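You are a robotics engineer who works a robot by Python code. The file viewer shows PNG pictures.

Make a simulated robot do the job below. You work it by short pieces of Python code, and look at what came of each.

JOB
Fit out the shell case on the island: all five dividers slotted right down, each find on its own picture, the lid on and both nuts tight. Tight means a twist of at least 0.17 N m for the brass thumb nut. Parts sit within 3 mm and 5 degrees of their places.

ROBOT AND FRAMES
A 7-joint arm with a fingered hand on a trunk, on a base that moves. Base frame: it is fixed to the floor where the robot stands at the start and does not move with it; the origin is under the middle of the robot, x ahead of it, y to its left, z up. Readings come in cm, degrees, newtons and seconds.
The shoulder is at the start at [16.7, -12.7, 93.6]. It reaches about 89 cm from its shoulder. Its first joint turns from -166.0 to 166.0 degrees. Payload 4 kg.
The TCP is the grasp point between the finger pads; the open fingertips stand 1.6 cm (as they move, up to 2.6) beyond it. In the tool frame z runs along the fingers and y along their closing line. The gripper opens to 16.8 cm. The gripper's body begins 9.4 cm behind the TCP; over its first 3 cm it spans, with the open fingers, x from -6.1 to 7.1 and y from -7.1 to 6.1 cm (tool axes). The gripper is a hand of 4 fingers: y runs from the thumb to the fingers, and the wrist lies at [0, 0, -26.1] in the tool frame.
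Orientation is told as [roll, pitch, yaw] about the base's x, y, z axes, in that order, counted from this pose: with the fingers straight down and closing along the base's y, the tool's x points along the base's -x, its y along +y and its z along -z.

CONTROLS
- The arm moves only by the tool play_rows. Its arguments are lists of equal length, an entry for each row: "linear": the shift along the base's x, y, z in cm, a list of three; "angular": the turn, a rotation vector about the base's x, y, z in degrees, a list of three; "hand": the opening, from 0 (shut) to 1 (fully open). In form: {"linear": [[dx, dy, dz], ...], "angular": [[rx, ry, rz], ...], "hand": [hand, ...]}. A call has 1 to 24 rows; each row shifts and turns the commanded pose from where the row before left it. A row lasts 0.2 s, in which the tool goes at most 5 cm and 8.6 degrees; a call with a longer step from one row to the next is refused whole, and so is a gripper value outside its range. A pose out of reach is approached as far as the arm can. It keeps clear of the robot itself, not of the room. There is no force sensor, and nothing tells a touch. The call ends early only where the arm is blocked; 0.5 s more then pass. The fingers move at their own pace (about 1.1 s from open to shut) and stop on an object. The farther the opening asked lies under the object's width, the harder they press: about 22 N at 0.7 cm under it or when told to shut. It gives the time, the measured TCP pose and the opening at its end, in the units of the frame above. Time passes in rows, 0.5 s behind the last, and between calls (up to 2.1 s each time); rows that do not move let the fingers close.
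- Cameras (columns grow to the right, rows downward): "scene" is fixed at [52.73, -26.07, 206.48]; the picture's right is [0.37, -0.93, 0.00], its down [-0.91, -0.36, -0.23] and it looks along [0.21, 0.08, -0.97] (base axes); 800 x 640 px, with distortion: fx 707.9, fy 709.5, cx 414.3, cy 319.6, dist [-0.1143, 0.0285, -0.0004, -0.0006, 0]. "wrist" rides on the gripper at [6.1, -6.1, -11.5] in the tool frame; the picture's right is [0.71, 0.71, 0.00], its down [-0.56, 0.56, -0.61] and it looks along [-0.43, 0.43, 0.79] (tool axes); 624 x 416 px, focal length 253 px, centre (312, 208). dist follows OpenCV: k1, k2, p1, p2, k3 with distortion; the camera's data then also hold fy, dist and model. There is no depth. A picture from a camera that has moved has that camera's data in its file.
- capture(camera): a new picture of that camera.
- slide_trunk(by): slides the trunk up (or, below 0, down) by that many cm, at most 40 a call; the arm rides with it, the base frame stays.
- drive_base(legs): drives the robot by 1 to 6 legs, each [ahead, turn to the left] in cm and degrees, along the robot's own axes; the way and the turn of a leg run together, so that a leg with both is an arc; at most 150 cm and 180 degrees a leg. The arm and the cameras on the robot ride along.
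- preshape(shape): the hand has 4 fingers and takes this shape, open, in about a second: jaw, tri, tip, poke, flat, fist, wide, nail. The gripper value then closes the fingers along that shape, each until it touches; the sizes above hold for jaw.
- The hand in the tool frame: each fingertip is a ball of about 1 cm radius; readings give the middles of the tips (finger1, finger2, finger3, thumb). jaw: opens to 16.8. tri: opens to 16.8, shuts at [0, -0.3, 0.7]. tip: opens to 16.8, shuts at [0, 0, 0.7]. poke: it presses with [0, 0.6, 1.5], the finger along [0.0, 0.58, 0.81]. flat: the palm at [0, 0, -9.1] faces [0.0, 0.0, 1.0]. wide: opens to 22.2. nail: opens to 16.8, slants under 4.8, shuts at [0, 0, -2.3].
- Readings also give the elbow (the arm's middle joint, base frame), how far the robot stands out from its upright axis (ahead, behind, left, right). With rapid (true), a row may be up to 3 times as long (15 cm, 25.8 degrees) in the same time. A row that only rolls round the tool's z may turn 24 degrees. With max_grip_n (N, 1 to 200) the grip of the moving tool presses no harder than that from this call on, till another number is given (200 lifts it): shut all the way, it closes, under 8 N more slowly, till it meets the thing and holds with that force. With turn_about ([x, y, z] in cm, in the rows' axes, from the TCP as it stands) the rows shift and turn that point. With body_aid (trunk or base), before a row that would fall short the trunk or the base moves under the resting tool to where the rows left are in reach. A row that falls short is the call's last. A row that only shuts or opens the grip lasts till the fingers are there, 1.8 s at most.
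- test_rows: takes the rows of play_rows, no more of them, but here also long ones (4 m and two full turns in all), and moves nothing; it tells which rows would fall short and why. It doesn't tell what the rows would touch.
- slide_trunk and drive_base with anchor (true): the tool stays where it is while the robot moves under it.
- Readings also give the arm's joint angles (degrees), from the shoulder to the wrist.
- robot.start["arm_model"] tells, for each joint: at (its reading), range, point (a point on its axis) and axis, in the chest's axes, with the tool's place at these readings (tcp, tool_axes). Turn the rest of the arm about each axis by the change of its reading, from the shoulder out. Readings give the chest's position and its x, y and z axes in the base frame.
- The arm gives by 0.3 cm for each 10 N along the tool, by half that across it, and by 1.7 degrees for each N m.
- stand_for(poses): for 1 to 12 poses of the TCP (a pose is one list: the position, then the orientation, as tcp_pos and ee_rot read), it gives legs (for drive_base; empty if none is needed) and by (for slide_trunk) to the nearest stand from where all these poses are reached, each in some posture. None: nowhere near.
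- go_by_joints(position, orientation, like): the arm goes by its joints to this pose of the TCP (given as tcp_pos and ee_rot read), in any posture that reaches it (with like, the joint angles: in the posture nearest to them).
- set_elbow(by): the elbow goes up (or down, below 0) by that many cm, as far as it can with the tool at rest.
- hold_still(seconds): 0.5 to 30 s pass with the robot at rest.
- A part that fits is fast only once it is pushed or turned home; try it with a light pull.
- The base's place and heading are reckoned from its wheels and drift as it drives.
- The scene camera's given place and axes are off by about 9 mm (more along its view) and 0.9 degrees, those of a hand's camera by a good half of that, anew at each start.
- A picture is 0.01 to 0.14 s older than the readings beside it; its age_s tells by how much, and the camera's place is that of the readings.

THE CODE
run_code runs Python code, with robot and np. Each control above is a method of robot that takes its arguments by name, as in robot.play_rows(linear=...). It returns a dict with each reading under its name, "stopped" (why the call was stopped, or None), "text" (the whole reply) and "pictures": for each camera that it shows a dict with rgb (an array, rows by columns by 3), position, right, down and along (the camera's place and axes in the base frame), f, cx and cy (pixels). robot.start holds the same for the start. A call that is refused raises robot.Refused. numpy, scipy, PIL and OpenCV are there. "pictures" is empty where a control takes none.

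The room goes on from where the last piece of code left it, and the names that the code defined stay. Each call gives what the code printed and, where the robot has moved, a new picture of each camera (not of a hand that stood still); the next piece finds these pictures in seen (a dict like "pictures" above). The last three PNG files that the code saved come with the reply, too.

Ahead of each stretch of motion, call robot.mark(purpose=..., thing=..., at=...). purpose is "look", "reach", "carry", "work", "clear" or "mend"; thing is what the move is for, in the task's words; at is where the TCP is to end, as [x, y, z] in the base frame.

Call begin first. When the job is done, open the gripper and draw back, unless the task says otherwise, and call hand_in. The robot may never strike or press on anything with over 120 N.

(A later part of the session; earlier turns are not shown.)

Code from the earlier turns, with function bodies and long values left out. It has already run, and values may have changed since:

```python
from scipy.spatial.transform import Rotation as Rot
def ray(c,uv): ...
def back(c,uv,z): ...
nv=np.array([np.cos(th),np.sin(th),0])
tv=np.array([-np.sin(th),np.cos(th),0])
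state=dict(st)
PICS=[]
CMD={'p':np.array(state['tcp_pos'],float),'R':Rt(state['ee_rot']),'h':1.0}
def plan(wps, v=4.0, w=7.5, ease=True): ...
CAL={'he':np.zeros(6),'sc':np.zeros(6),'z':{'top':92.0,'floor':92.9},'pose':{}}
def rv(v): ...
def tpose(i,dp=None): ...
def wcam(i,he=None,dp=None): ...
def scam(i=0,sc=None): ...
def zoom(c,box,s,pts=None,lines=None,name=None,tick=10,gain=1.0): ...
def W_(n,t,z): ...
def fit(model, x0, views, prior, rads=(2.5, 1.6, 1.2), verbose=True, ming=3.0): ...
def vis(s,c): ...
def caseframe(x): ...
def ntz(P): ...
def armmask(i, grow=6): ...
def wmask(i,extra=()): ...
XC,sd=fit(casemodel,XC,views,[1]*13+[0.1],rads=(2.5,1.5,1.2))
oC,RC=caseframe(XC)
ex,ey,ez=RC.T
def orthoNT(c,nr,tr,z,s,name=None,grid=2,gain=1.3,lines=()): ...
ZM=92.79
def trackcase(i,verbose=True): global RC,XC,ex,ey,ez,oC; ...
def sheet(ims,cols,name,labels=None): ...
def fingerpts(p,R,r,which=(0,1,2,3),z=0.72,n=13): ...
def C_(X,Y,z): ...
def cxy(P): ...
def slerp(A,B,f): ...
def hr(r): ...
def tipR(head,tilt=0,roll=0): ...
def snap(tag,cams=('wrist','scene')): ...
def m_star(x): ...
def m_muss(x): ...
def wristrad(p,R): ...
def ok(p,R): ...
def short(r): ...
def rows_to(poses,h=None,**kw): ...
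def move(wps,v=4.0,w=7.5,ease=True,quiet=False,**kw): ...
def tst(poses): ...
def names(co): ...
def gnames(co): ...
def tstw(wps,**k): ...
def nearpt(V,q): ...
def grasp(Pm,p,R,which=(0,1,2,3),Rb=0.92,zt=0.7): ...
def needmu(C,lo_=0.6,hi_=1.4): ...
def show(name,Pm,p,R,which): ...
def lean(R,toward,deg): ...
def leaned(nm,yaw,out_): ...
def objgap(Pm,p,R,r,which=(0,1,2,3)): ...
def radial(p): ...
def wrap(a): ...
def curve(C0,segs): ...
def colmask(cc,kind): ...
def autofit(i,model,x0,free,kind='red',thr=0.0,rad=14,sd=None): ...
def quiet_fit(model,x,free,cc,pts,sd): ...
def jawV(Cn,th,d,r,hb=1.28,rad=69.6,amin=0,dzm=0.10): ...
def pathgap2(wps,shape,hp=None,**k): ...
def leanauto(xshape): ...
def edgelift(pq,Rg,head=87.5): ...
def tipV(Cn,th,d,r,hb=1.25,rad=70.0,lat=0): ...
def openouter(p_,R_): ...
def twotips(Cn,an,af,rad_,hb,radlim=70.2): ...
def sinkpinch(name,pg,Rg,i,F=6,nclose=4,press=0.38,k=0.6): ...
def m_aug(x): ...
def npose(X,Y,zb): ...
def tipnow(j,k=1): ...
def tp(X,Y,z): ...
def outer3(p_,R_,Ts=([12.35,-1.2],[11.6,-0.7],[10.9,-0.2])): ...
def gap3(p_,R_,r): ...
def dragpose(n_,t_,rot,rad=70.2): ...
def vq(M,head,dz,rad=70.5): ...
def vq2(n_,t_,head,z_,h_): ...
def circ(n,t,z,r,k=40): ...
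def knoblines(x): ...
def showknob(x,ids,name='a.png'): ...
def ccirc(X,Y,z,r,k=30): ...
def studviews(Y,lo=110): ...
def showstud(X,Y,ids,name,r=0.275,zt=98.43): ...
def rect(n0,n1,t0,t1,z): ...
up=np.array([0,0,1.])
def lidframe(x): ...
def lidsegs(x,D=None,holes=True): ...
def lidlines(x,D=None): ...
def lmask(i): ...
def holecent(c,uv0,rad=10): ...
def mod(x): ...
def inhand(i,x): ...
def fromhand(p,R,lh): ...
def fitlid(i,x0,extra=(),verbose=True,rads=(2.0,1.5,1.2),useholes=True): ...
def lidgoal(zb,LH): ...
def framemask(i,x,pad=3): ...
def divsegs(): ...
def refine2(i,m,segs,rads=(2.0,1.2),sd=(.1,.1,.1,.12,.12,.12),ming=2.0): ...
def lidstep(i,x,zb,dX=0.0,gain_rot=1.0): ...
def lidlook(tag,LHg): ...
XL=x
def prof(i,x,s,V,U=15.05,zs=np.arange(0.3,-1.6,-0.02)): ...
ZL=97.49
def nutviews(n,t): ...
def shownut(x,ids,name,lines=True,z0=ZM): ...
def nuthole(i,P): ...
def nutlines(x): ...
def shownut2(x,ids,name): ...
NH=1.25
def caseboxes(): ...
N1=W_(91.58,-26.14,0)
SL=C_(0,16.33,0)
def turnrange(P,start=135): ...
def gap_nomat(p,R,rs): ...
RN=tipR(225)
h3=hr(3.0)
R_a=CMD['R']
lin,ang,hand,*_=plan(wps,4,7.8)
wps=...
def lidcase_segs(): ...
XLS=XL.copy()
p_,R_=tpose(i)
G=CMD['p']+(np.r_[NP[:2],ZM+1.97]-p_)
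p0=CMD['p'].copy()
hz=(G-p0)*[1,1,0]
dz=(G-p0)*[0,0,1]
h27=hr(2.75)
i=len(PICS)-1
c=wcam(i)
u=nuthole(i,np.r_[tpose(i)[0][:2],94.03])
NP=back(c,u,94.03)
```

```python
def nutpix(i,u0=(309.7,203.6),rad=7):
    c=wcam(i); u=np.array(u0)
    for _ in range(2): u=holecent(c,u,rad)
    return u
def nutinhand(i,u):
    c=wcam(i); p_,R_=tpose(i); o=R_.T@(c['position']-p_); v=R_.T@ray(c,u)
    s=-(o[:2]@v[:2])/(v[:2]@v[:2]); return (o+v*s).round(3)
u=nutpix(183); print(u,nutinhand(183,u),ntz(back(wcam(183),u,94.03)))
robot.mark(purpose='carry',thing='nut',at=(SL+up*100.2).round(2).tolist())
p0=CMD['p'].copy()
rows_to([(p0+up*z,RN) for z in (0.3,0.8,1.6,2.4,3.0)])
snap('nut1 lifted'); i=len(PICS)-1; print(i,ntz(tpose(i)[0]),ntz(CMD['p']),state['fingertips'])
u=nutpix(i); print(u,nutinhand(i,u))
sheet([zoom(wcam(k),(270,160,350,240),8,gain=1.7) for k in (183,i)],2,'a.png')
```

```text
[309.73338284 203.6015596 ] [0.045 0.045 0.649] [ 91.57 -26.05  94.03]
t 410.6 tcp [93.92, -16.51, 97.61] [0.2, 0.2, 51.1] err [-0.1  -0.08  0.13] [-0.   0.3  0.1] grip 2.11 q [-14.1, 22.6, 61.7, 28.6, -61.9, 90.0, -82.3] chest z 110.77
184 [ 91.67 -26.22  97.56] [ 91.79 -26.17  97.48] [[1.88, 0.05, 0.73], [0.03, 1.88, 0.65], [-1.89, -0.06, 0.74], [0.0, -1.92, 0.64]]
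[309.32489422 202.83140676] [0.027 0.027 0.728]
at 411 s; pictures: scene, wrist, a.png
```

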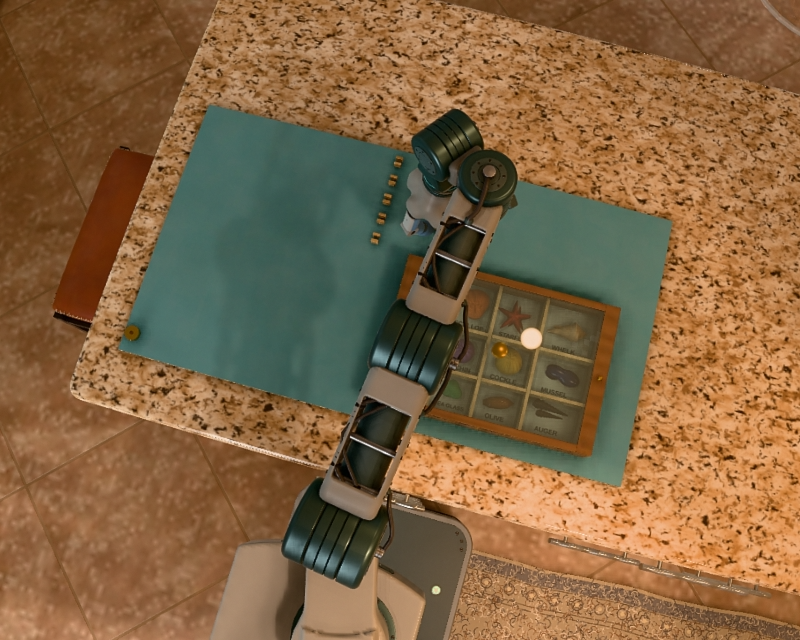

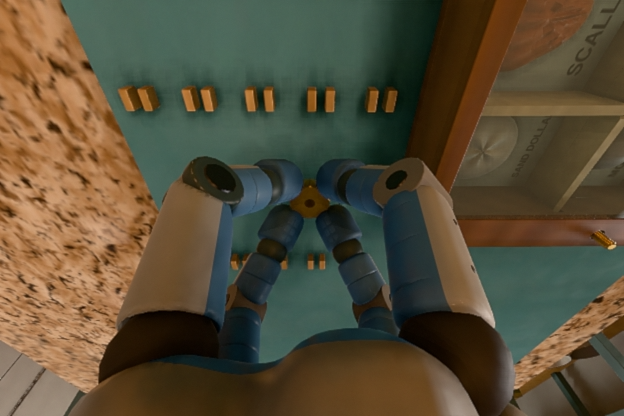

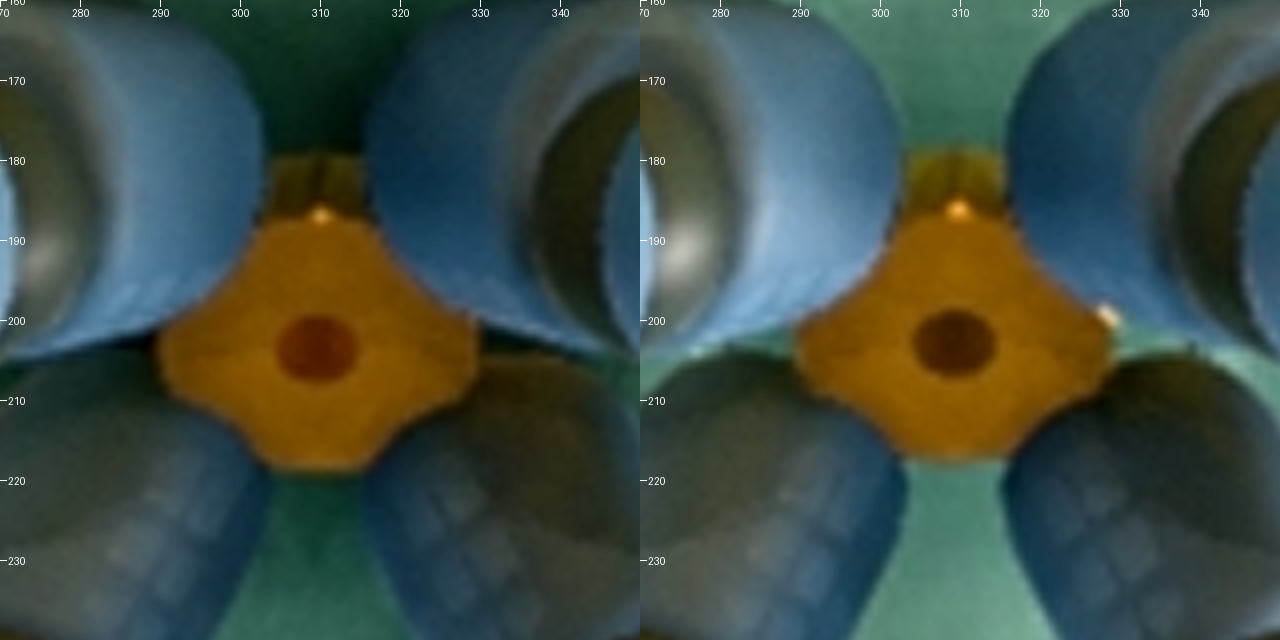

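```python
RS=tipR(292); p0=CMD['p'].copy(); HP=np.array([[0,0,1.97]])
PH=SL+up*101.0+nv*0.12
wps=[(W_(90.3,-26.0,101.0),slerp(RN,RS,.15),0.0,2.5),(W_(84,-25.2,102.0),slerp(RN,RS,.48),0.0),(W_(75,-24.2,101.8),slerp(RN,RS,.92),0.0),(PH,RS,0.0,2.0)]
g=pathgap2(wps,'jaw',hp=HP,v=3.2,w=8); print(g,tstw(wps,v=3.2,w=8)); assert min(g[:-2])>0.9
move(wps,v=3.2,w=8)
def lidtopsegs():
    return lidsegs(XLS,holes=False)
def nutlook(tag,S,box=(255,140,365,250)):
    snap(tag); i=len(PICS)-1
    CAL['pose'][i]=refine2(i,wmask(i),lidtopsegs()+divsegs())
    p_,R_=tpose(i); u=nutpix(i); nh=nutinhand(i,u); top=p_+R_@nh; bot=p_+R_@(nh+[0,0,NH])
    print(i,'tcp',ntz(p_),'cmd',ntz(CMD['p']),state['fingertips'],'\n pix',u.round(2),'in hand',nh,'top-stud',cxy(top)-cxy(S),'bottom',cxy(bot)-cxy(S),'tilt',ntz(np.degrees(R_[:,2]))[:2])
    c=wcam(i); X,Y=cxy(S)[:2]
    zoom(c,box,7,lines=[(ccirc(X,Y,z,.29),'red') for z in (ZL,98.43)],name='a.png',gain=1.6); return i
i=nutlook('nut1 hover',SL)
zoom(wcam(i),(0,0,624,416),2.2,lines=lidlines(XLS),name='b.png',tick=50,gain=1.2);
```

```text
[3.2, 4.2, 3.1, 2.3, 2.4, 2.5, 2.5, 2.4, 1.9, 1.0, 0.6] (11, 'every row is in reach')
t 413.3 tcp [75.0, -16.19, 101.02] [0.3, 0.3, 118.1] err [-0.1   0.08  0.02] [-0.4  0.1  0.1] grip 2.09 q [-79.3, 102.7, 52.8, 37.2, -84.9, 90.4, -141.1] chest z 110.43
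dp [0.02 0.06 0.05] [-0.061  0.159 -0.049] {np.str_('d'): (764, 0.08), np.str_('iS'): (46, 0.8), np.str_('iL'): (37, 0.51), np.str_('oS'): (36, 0.31), np.str_('oL'): (33, 0.34)}
185 tcp [ 72.94 -23.98 101.05] cmd [ 72.99 -24.03 101.  ] [[1.88, 0.05, 0.73], [0.03, 1.88, 0.65], [-1.89, -0.06, 0.74], [0.0, -1.92, 0.64]] 
 pix [309.1  202.75] in hand [0.017 0.017 0.736] top-stud [  0.06   0.02 100.32] bottom [ 0.05  0.01 99.07] tilt [-0.34 -0.43]
at 413 s; pictures: scene, wrist, a.png, b.png
```

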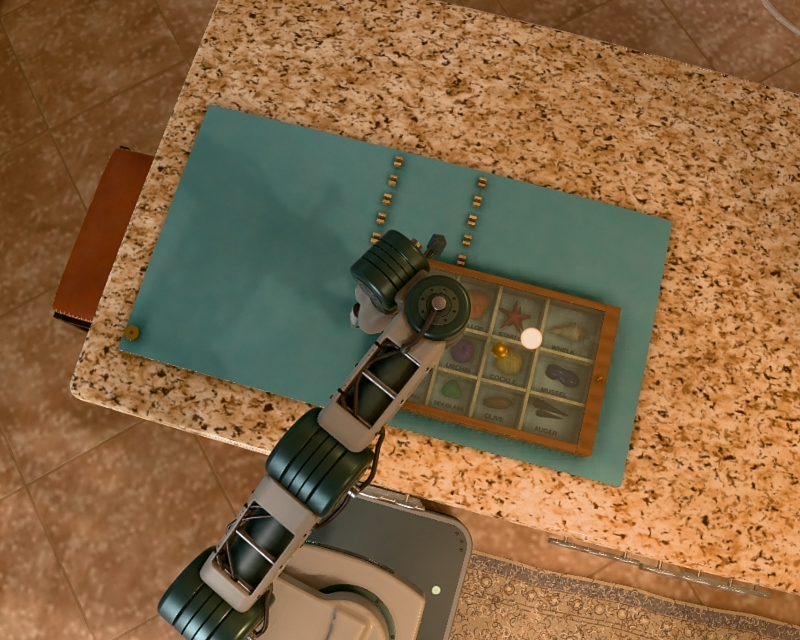

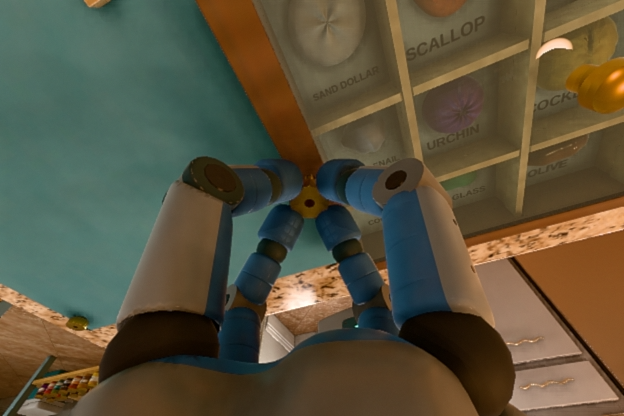

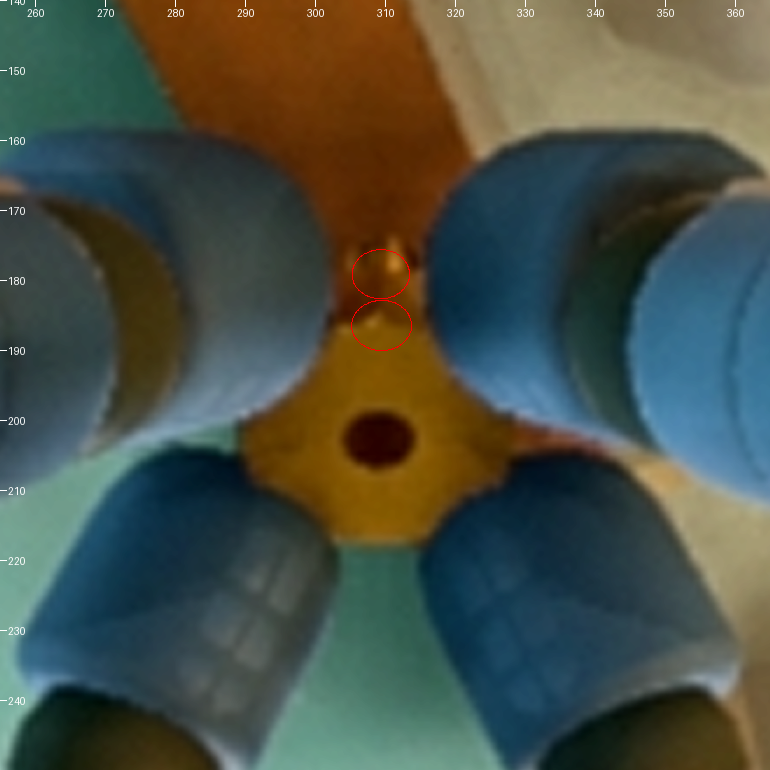

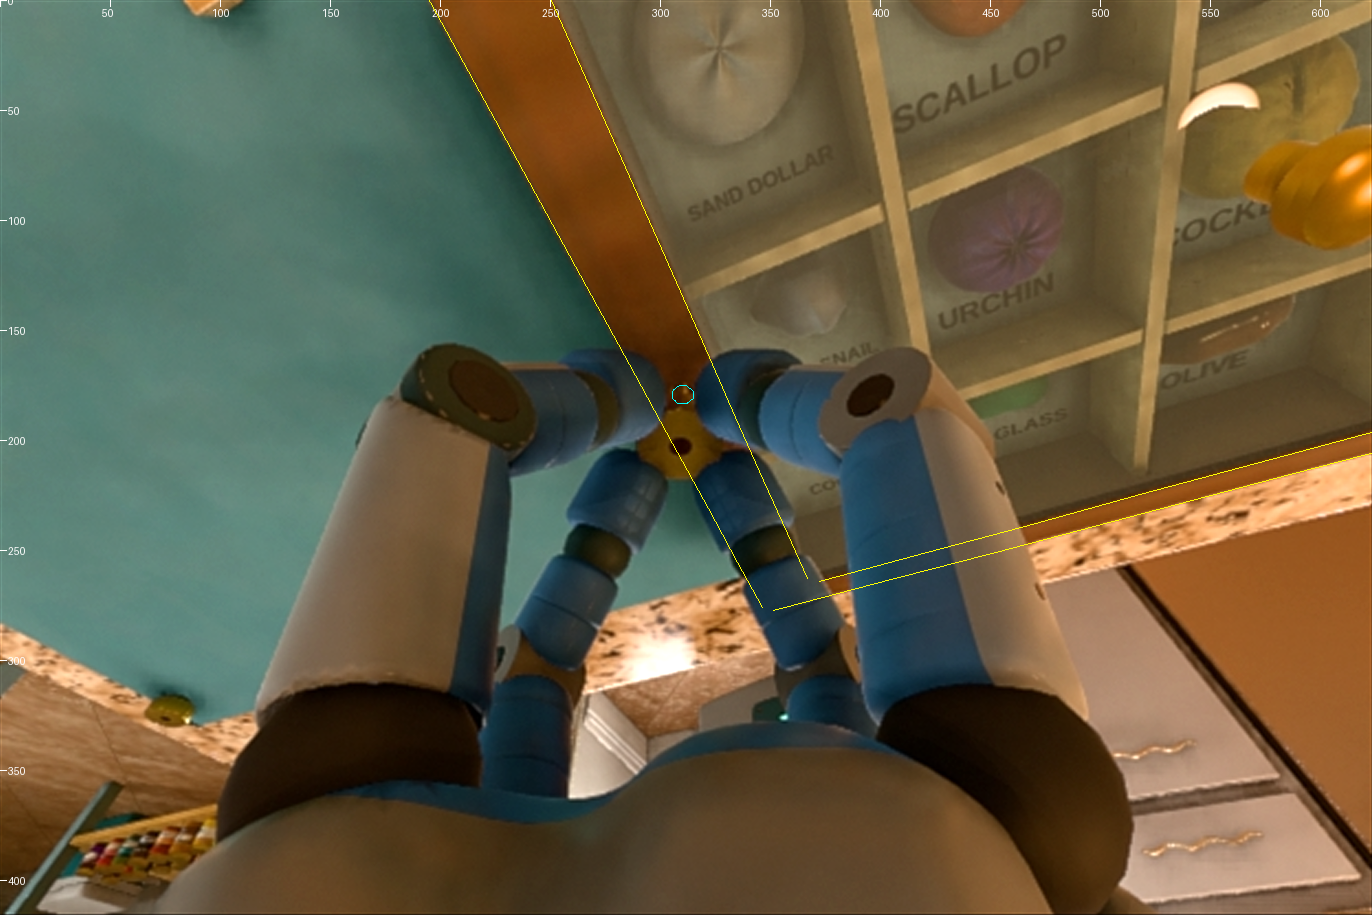

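```python
p0=CMD['p'].copy(); hz=-ex*0.04-ey*0.01
R_t=tpose(185)[1]; Rfix=Rot.from_rotvec(Rot.from_matrix(RS@R_t.T).as_rotvec()*[0.6,0.6,0]).as_matrix(); RS2=Rfix@RS
rows_to([(p0+hz-up*d,RS2) for d in (0.3,0.6,0.8,0.95)])
i=nutlook('nut1 on stud',SL)
```

```text
t 414.6 tcp [74.9, -16.25, 99.97] [-0.1, -0.2, 117.9] err [-0.16  0.03 -0.08] [-0.1  0.2 -0.1] grip 2.1 q [-83.7, 106.9, 55.1, 35.0, -79.3, 89.8, -146.5] chest z 110.51
dp [0.15 0.06 0.07] [-0.083  0.155 -0.004] {np.str_('d'): (762, 0.08), np.str_('iS'): (36, 0.85), np.str_('iL'): (33, 0.54), np.str_('oS'): (35, 0.35), np.str_('oL'): (28, 0.36)}
186 tcp [ 72.9  -23.96 100.02] cmd [ 72.95 -24.04 100.05] [[1.88, 0.05, 0.73], [0.02, 1.89, 0.61], [-1.89, -0.06, 0.74], [-0.03, -1.98, 0.59]] 
 pix [309.32 202.46] in hand [0.027 0.027 0.766] top-stud [ 0.02  0.03 99.25] bottom [ 0.02  0.04 98.  ] tilt [-0.1   0.16]
at 415 s; pictures: scene, wrist, a.png
```

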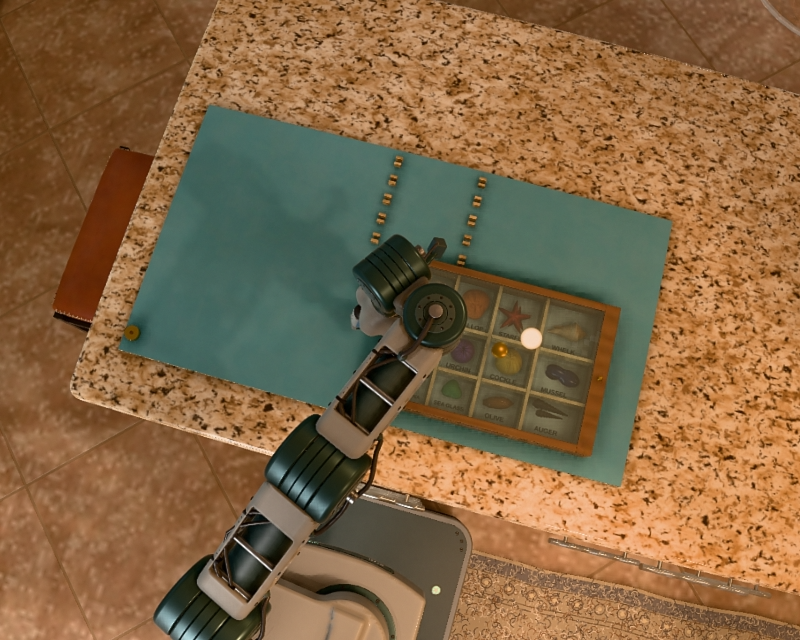

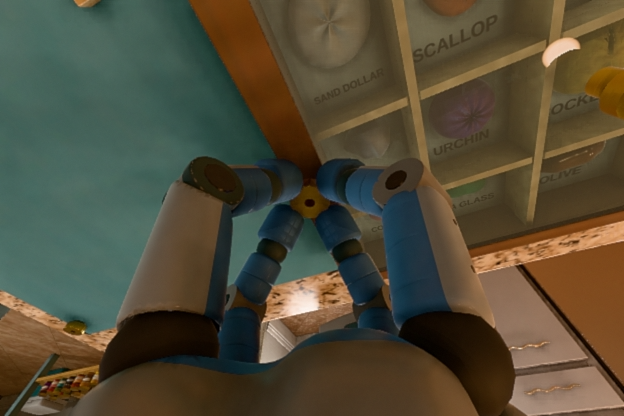

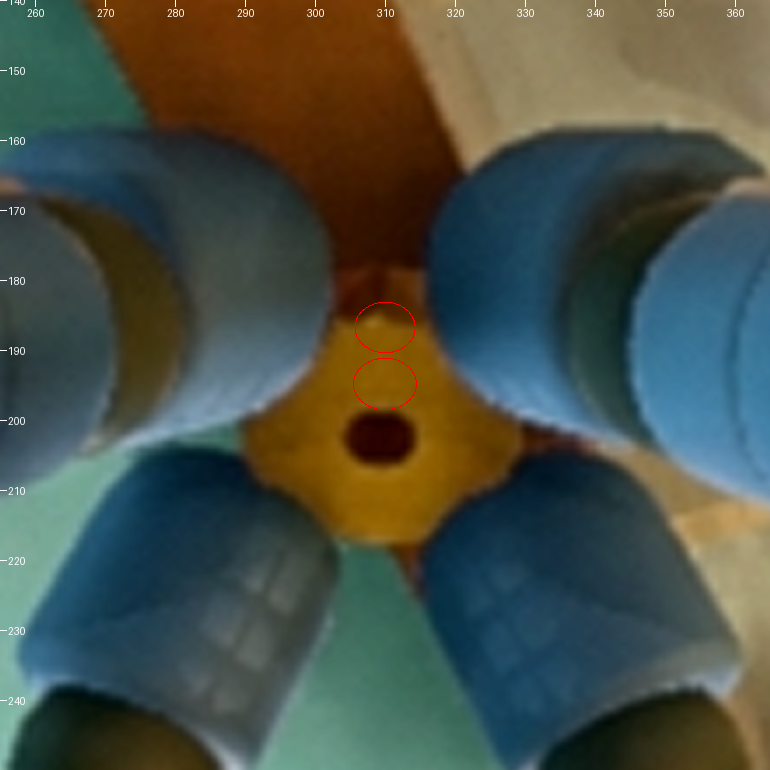

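```python
p0=CMD['p'].copy()
rows_to([(p0-up*d,RS2) for d in (0.2,0.35,0.45)])
i=nutlook('nut1 on thread',SL)
```

```text
t 415.5 tcp [74.95, -16.28, 99.98] [-0.4, -0.1, 117.9] err [-0.11  0.    0.38] [-0.  -0.1 -0.1] grip 2.13 q [-85.7, 108.6, 55.3, 34.7, -75.3, 89.8, -150.1] chest z 110.26
dp [-0.01  0.06 -0.03] [-0.087  0.205 -0.049] {np.str_('d'): (761, 0.08), np.str_('iS'): (38, 0.79), np.str_('iL'): (32, 0.54), np.str_('oS'): (37, 0.36), np.str_('oL'): (28, 0.42)}
187 tcp [ 72.89 -23.97  99.92] cmd [ 72.95 -24.04  99.6 ] [[1.88, 0.05, 0.73], [0.02, 1.89, 0.61], [-1.9, -0.07, 0.59], [0.08, -1.85, 0.62]] 
 pix [308.99 203.51] in hand [0.013 0.013 0.658] top-stud [ 0.02  0.04 99.26] bottom [ 0.03  0.04 98.01] tilt [0.1  0.15]
at 416 s; pictures: scene, wrist, a.png
```

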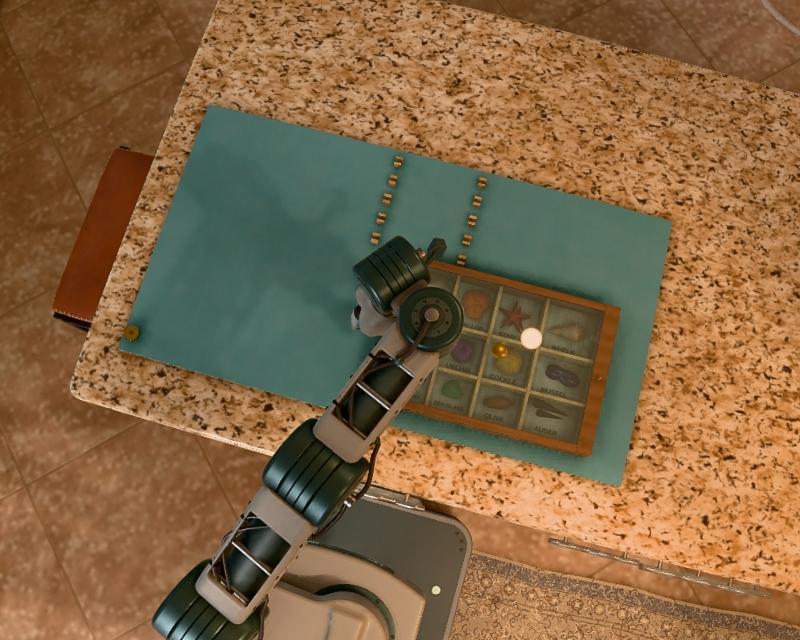

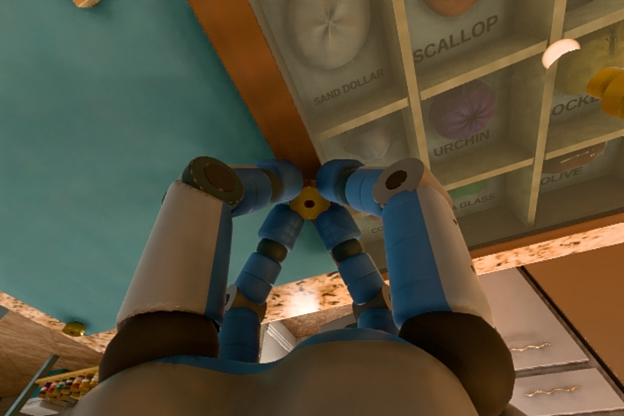

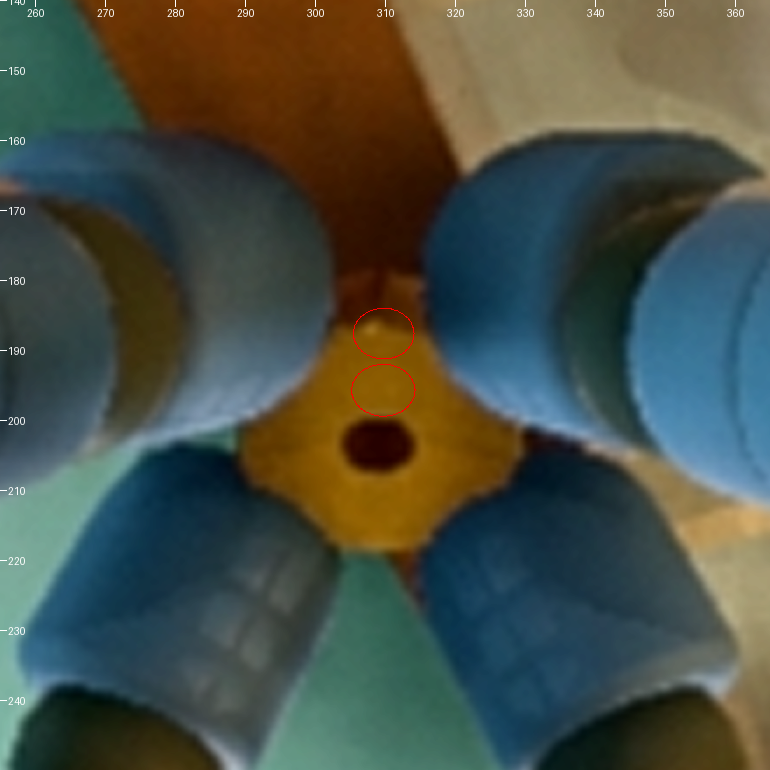

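```python
robot.mark(purpose='work',thing='nut',at=(SL+up*99.4).round(2).tolist())
def roll(steps,**kw):
    """clockwise seen from above = positive about the tool's z"""
    R_=CMD['R']; rows=[]
    for s in steps: R_=rv(R_[:,2]*s)@R_; rows.append((CMD['p'].copy(),R_))
    return rows_to(rows,**kw)
print(tst([(CMD['p'],rv(CMD['R'][:,2]*a)@CMD['R']) for a in np.arange(20,330,20)]))
roll([10,20,22,22,22,22,20,12],max_grip_n=200)
TURN=150
i=nutlook('nut1 turn150',SL); trackcase(i)
```

```text
every row is in reach
t 417.5 tcp [74.9, -16.26, 99.74] [0.6, 0.0, -31.8] err [-0.16  0.02  0.14] [ 0.2 -0.1  0.2] grip 2.25 q [-101.4, 115.0, 51.3, 42.9, -6.6, 85.5, -59.9] chest z 110.76
dp [0.01 0.01 0.05] [-0.075 -0.003  0.089] {np.str_('d'): (790, 0.1), np.str_('iS'): (33, 0.08), np.str_('iL'): (32, 0.43), np.str_('oS'): (59, 0.28), np.str_('oL'): (34, 0.12)}
188 tcp [ 72.82 -24.02  99.79] cmd [ 72.95 -24.04  99.6 ] [[1.83, -0.01, 0.59], [-0.01, 1.79, 0.62], [-1.86, 0.0, 0.56], [-0.06, -1.81, 0.57]] 
 pix [309.14 204.43] in hand [0.019 0.019 0.565] top-stud [-0.05  0.04 99.22] bottom [-0.04  0.05 97.97] tilt [0.37 0.39]
case has moved by [ 0.074 -0.254 -0.111]
at 418 s; pictures: scene, wrist, a.png
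```

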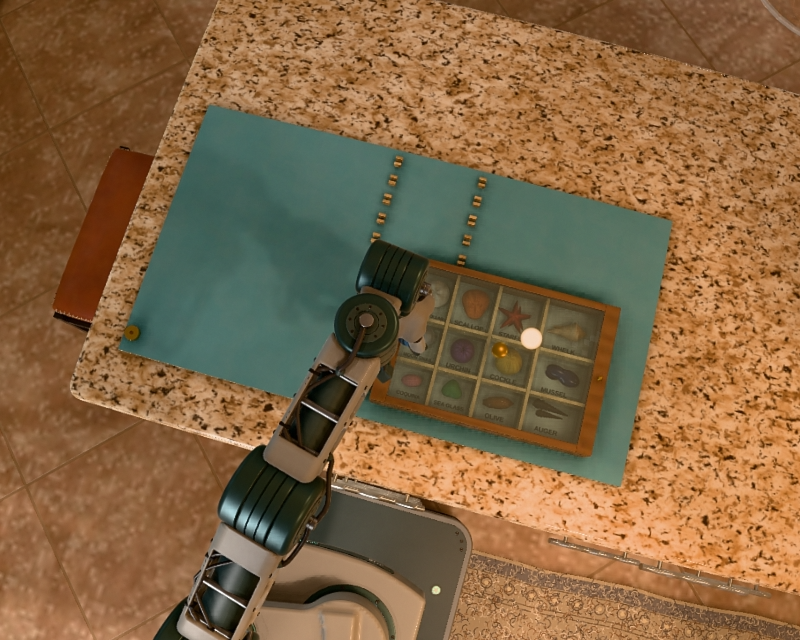

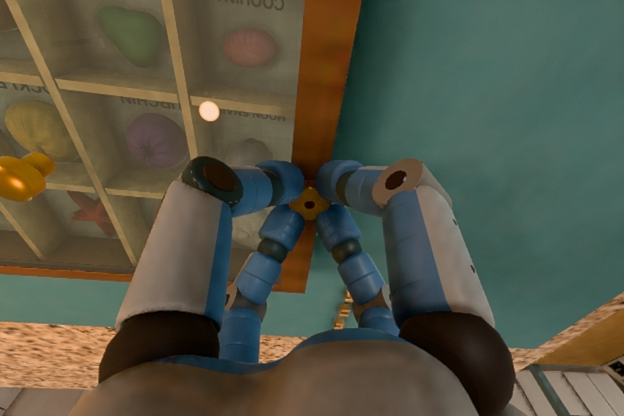

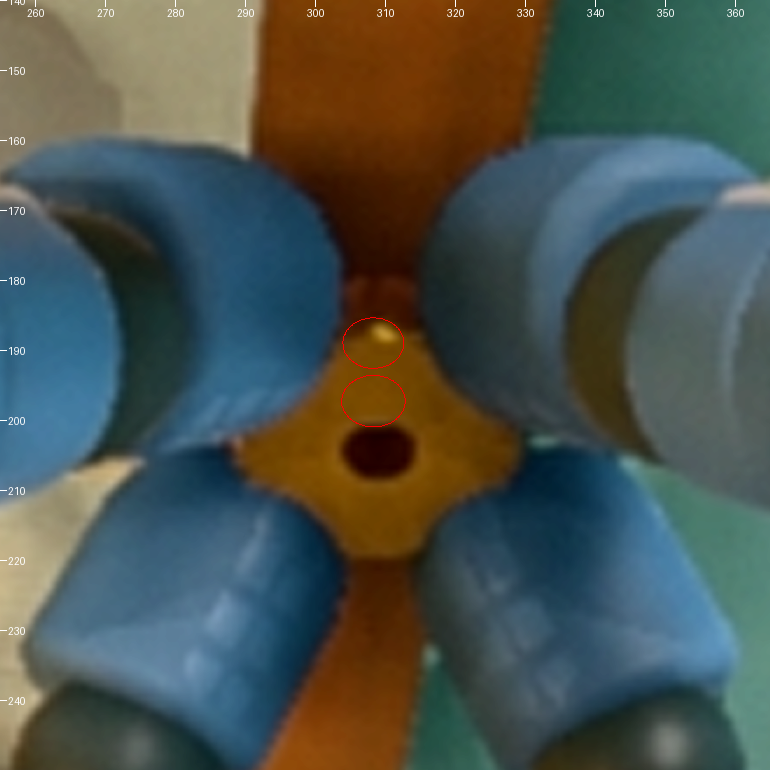

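```python
XC=XC.copy(); XC[:3]-=np.array([0.074,-0.254,-0.111]); oC,RC=caseframe(XC); ex,ey,ez=RC.T; print(XC[:3])
def scenelid(i):
    def mod(y): return [s for s in lidsegs(np.r_[y[0],y[1],ZL,y[2],0,0],holes=False)]
    y,sd=fit(mod,[XLS[0],XLS[1],XLS[3]],[(scam(i),armmask(i),vis,1)],[1,1,2],rads=(2.5,1.2),verbose=False); return y.round(3)
for k in (182,183,185,187,188): print(k,scenelid(k))
for tot in (240,260,280,300): print(tot,tst([(CMD['p'],rv(CMD['R'][:,2]*a)@CMD['R']) for a in np.linspace(0,tot,14)[1:]]))
print(state["joints allow a turn about the tool's z of"])
```

```text
[ 72.9402913  -40.35718562   0.26380855]
182 [ 72.948 -40.409  90.215]
183 [ 72.949 -40.41   90.198]
185 [ 72.943 -40.41   90.23 ]
187 [ 72.942 -40.406  90.242]
188 [ 72.947 -40.406  90.215]
240 every row is in reach
260 every row is in reach
280 every row is in reach
300 every row is in reach
[230.0, -180.0]
at 418 s; pictures: scene, wrist
```

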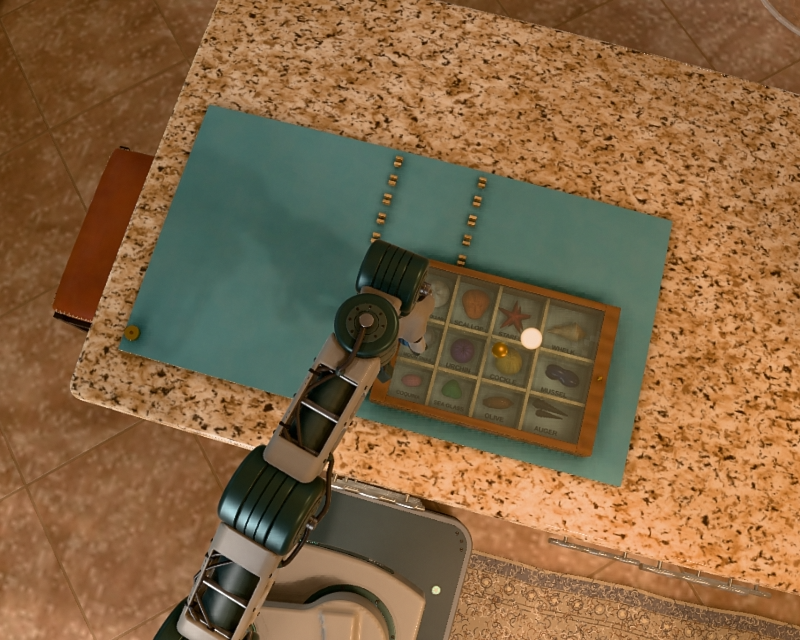

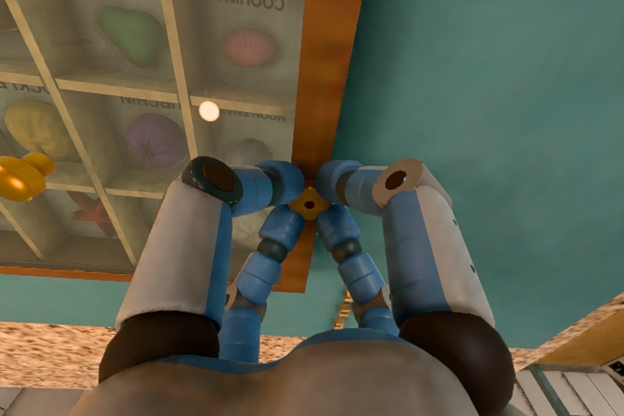

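```python
XLS=np.array([72.94,-40.41,ZL,90.22,0,0])
roll([12,22,24,24,24,24,24,24,20,12]); TURN+=210
i=nutlook('nut1 turn360',SL); print(scenelid(i))
sheet([zoom(wcam(k),(270,160,350,240),8,gain=1.9) for k in (187,i)],2,'b.png')
```

```text
t 420.0 tcp [74.92, -16.29, 99.72] [0.0, 0.1, 117.7] err [-0.14 -0.01  0.12] [-0.4  0.1 -0.3] grip 2.25 q [-91.0, 104.5, 41.1, 60.0, 0.2, 78.8, 144.0] chest z 110.47
dp [0.09 0.1  0.04] [-0.028  0.123 -0.039] {np.str_('d'): (762, 0.09), np.str_('iS'): (19, 0.7), np.str_('iL'): (32, 0.13), np.str_('oS'): (38, 0.21), np.str_('oL'): (28, 0.17)}
189 tcp [ 72.9  -23.97  99.74] cmd [ 72.95 -24.04  99.6 ] [[1.83, -0.01, 0.59], [-0.01, 1.79, 0.62], [-1.86, 0.0, 0.56], [-0.06, -1.81, 0.57]] 
 pix [309.07 204.25] in hand [0.016 0.017 0.583] top-stud [ 0.03  0.03 99.16] bottom [ 0.03  0.03 97.91] tilt [-0.09 -0.1 ]
[ 72.945 -40.409  90.223]
at 420 s; pictures: scene, wrist, a.png, b.png
```

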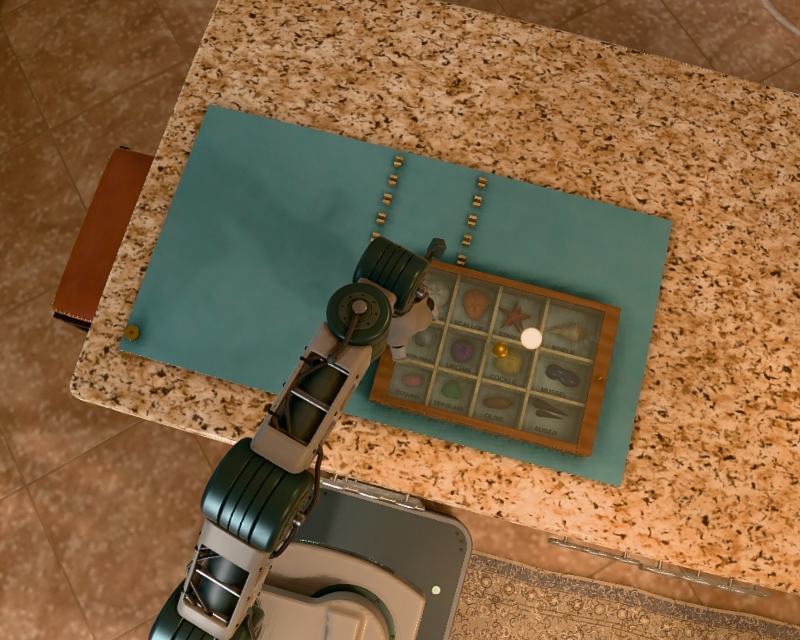

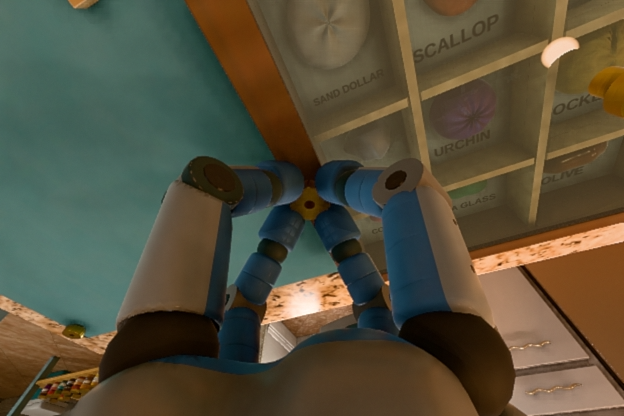

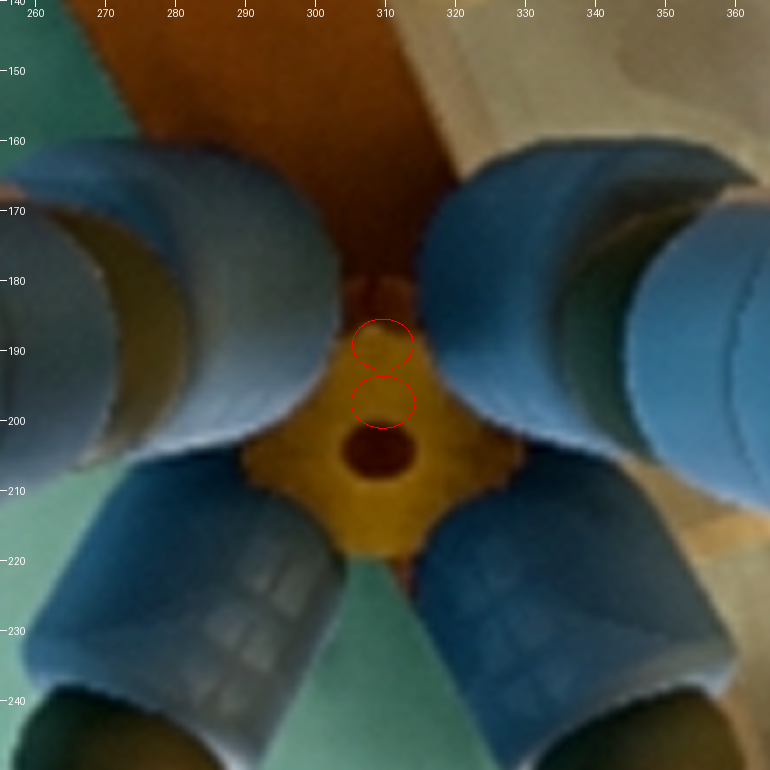

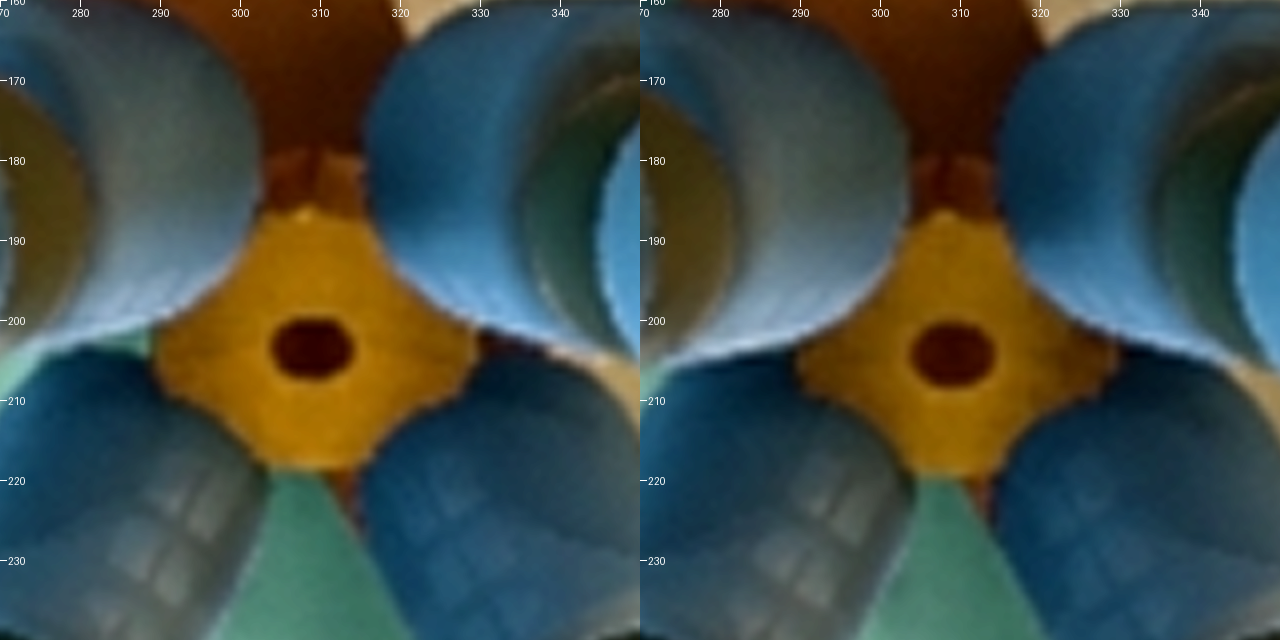

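```python
def steps(tot):
    n=int(np.ceil((abs(tot)-24)/24)); s=[12]+[(abs(tot)-24)/n]*n+[12]; return [np.sign(tot)*a for a in s]
def stroke(back,fwd,z,grip=10,zback=None,r_open=2.75):
    """open, wind back, close at height z, screw clockwise"""
    P=CMD['p'].copy(); R_=CMD['R']; R_=Rot.from_rotvec(np.cross(R_[:,2],[0,0,-1.])).as_matrix()@R_; ho=hr(r_open)
    Pb=P.copy(); Pb[2]=z if zback is None else zback; Pz=P.copy(); Pz[2]=z
    rows=[(P,CMD['R'],ho),(Pb,R_,ho)] if abs(Pb[2]-P[2])>0.02 or np.abs(R_-CMD['R']).max()>1e-3 else [(P,R_,ho)]
    for s in steps(-back): R_=rv(R_[:,2]*s)@R_; rows.append((Pb,R_,ho))
    if abs(Pb[2]-z)>0.02: rows.append((Pz,R_,ho))
    rows.append((Pz,R_,0.0)); rows_to(rows,max_grip_n=grip); g0=state['grip_width']
    assert 1.8<g0<2.6,g0
    if fwd: roll(steps(fwd))
stroke(305,325,99.6); TURN+=325
i=nutlook('nut1 turn%d'%TURN,SL); print(scenelid(i))
```

```text
t 425.5 tcp [74.84, -16.33, 99.52] [0.5, 0.0, 62.7] err [-0.22 -0.05 -0.08] [ 0.2  0.4 -0.3] grip 1.99 q [-98.0, 111.0, 48.5, 47.7, -0.8, 84.3, -159.6] chest z 110.7
t 429.0 tcp [74.9, -16.32, 99.51] [0.4, 0.2, 98.0] err [-0.16 -0.04 -0.09] [-0.3  0.4 -0. ] grip 1.97 q [-91.0, 104.1, 41.6, 59.8, 1.8, 78.8, 162.6] chest z 110.65
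dp [0.14 0.07 0.04] [-0.042  0.08  -0.067] {np.str_('d'): (712, 0.08), np.str_('iS'): (44, 0.25), np.str_('iL'): (32, 0.18), np.str_('oS'): (43, 0.13), np.str_('oL'): (30, 0.13)}
190 tcp [ 72.96 -24.03  99.6 ] cmd [ 72.95 -24.04  99.6 ] [[1.93, 0.09, 0.67], [0.05, 1.9, 0.6], [-1.9, -0.05, 0.55], [0.07, -1.94, 0.72]] 
 pix [309.08 205.68] in hand [0.017 0.017 0.439] top-stud [ 0.07 -0.02 99.16] bottom [ 0.06 -0.03 97.91] tilt [-0.39 -0.29]
[ 72.952 -40.405  90.208]
at 429 s; pictures: scene, wrist, a.png
```

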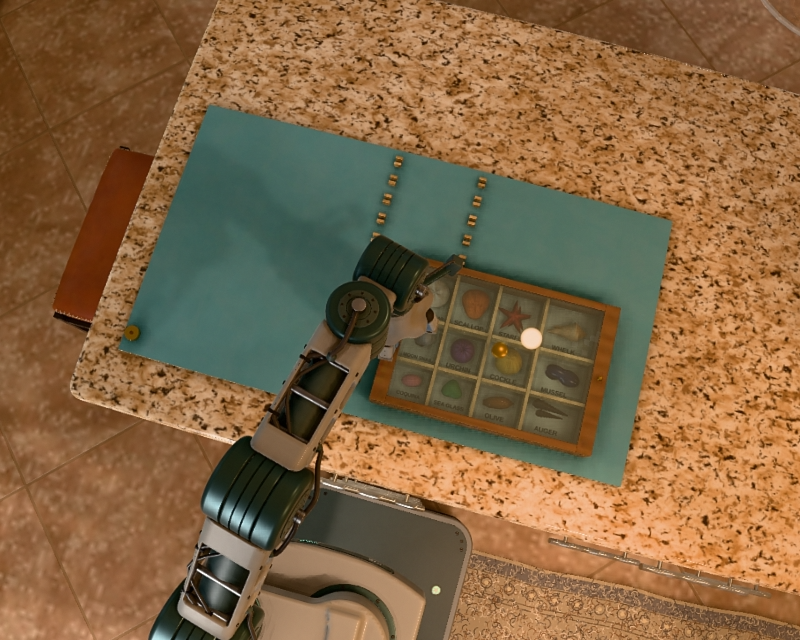

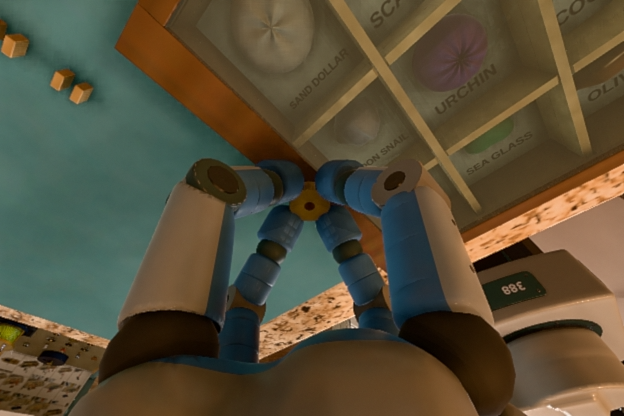

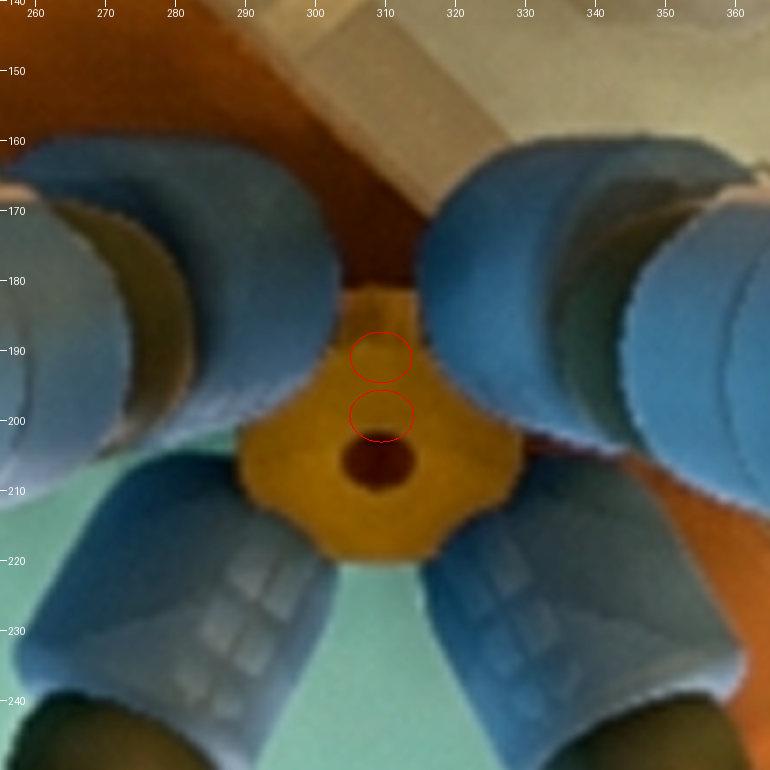

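```python
def nutz(i,S,off=(0,0)):
    c=wcam(i); u=nutpix(i,(309.1,204.5)); v=ray(c,u); o=c['position']-(S+ex*off[0]+ey*off[1]); s=-(o[:2]@v[:2])/(v[:2]@v[:2]); P=o+v*s
    return round(float(P[2]),3),round(float(np.cross(v[:2]/np.linalg.norm(v[:2]),P[:2])),3)
for k in (186,187,188,189,190):
    CAL['pose'][k]=refine2(k,wmask(k),lidtopsegs()+divsegs(),sd=(.2,.2,.2,.2,.2,.2))
for k in (186,187,188,189,190): print(k,nutz(k,SL),nutz(k,SL,(0.0,0.03)),nutz(k,SL,(0.02,0.02)))
```

```text
dp [0.14 0.06 0.06] [-0.097  0.141  0.002] {np.str_('d'): (762, 0.08), np.str_('iS'): (32, 0.95), np.str_('iL'): (33, 0.22), np.str_('oS'): (37, 0.18), np.str_('oL'): (28, 0.17)}
dp [-0.01  0.06 -0.04] [-0.102  0.197 -0.045] {np.str_('d'): (762, 0.08), np.str_('iS'): (32, 0.86), np.str_('iL'): (32, 0.16), np.str_('oS'): (37, 0.14), np.str_('oL'): (28, 0.12)}
dp [0.   0.02 0.07] [-0.033 -0.006  0.099] {np.str_('d'): (791, 0.09), np.str_('iS'): (33, 0.14), np.str_('iL'): (32, 0.51), np.str_('oS'): (60, 0.3), np.str_('oL'): (34, 0.1)}
dp [0.09 0.1  0.04] [-0.022  0.132 -0.042] {np.str_('d'): (762, 0.09), np.str_('iS'): (19, 0.7), np.str_('iL'): (32, 0.12), np.str_('oS'): (38, 0.2), np.str_('oL'): (28, 0.16)}
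dp [0.14 0.07 0.04] [-0.042  0.086 -0.068] {np.str_('d'): (712, 0.08), np.str_('iS'): (44, 0.26), np.str_('iL'): (32, 0.14), np.str_('oS'): (43, 0.12), np.str_('oL'): (30, 0.12)}
186 (99.239, -0.038) (99.222, -0.011) (99.252, -0.012)
187 (99.249, -0.043) (99.233, -0.016) (99.262, -0.017)
188 (99.185, 0.059) (99.181, 0.029) (99.156, 0.041)
189 (99.139, -0.042) (99.123, -0.014) (99.152, -0.015)
190 (99.071, -0.035) (99.045, -0.013) (99.073, -0.007)
at 429 s; pictures: none, as the robot has not moved
```

```python
SL=C_(0.01,16.36,0)
stroke(325,325,99.58); TURN+=325
i=nutlook('nut1 turn%d'%TURN,SL); print(TURN,scenelid(i),nutz(i,SL))
```

```text
t 434.8 tcp [74.9, -16.34, 99.54] [0.3, 0.3, 63.0] err [-0.16 -0.06 -0.04] [-0.1  0.4 -0. ] grip 1.99 q [-97.2, 110.1, 47.7, 48.6, 0.4, 84.1, -161.0] chest z 110.29
t 438.9 tcp [74.9, -16.3, 99.5] [0.2, 0.1, 98.1] err [-0.16 -0.02 -0.08] [-0.1  0.2  0.1] grip 1.95 q [-91.7, 105.0, 42.0, 59.2, 0.7, 79.0, 163.2] chest z 110.45
dp [0.13 0.07 0.05] [-0.016  0.116  0.022] {np.str_('d'): (710, 0.08), np.str_('iS'): (46, 0.21), np.str_('iL'): (31, 0.27), np.str_('oS'): (42, 0.13), np.str_('oL'): (30, 0.09)}
191 tcp [ 72.96 -24.01  99.59] cmd [ 72.95 -24.04  99.58] [[1.83, 0.03, 0.68], [-0.02, 1.97, 0.6], [-1.95, 0.06, 0.63], [0.07, -1.94, 0.72]] 
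 pix [309.5  204.62] in hand [0.035 0.035 0.545] top-stud [ 0.05 -0.05 99.05] bottom [ 0.04 -0.05 97.8 ] tilt [-0.26 -0.12]
1010 [ 72.953 -40.402  90.191] (98.961, 0.005)
at 439 s; pictures: scene, wrist, a.png
```

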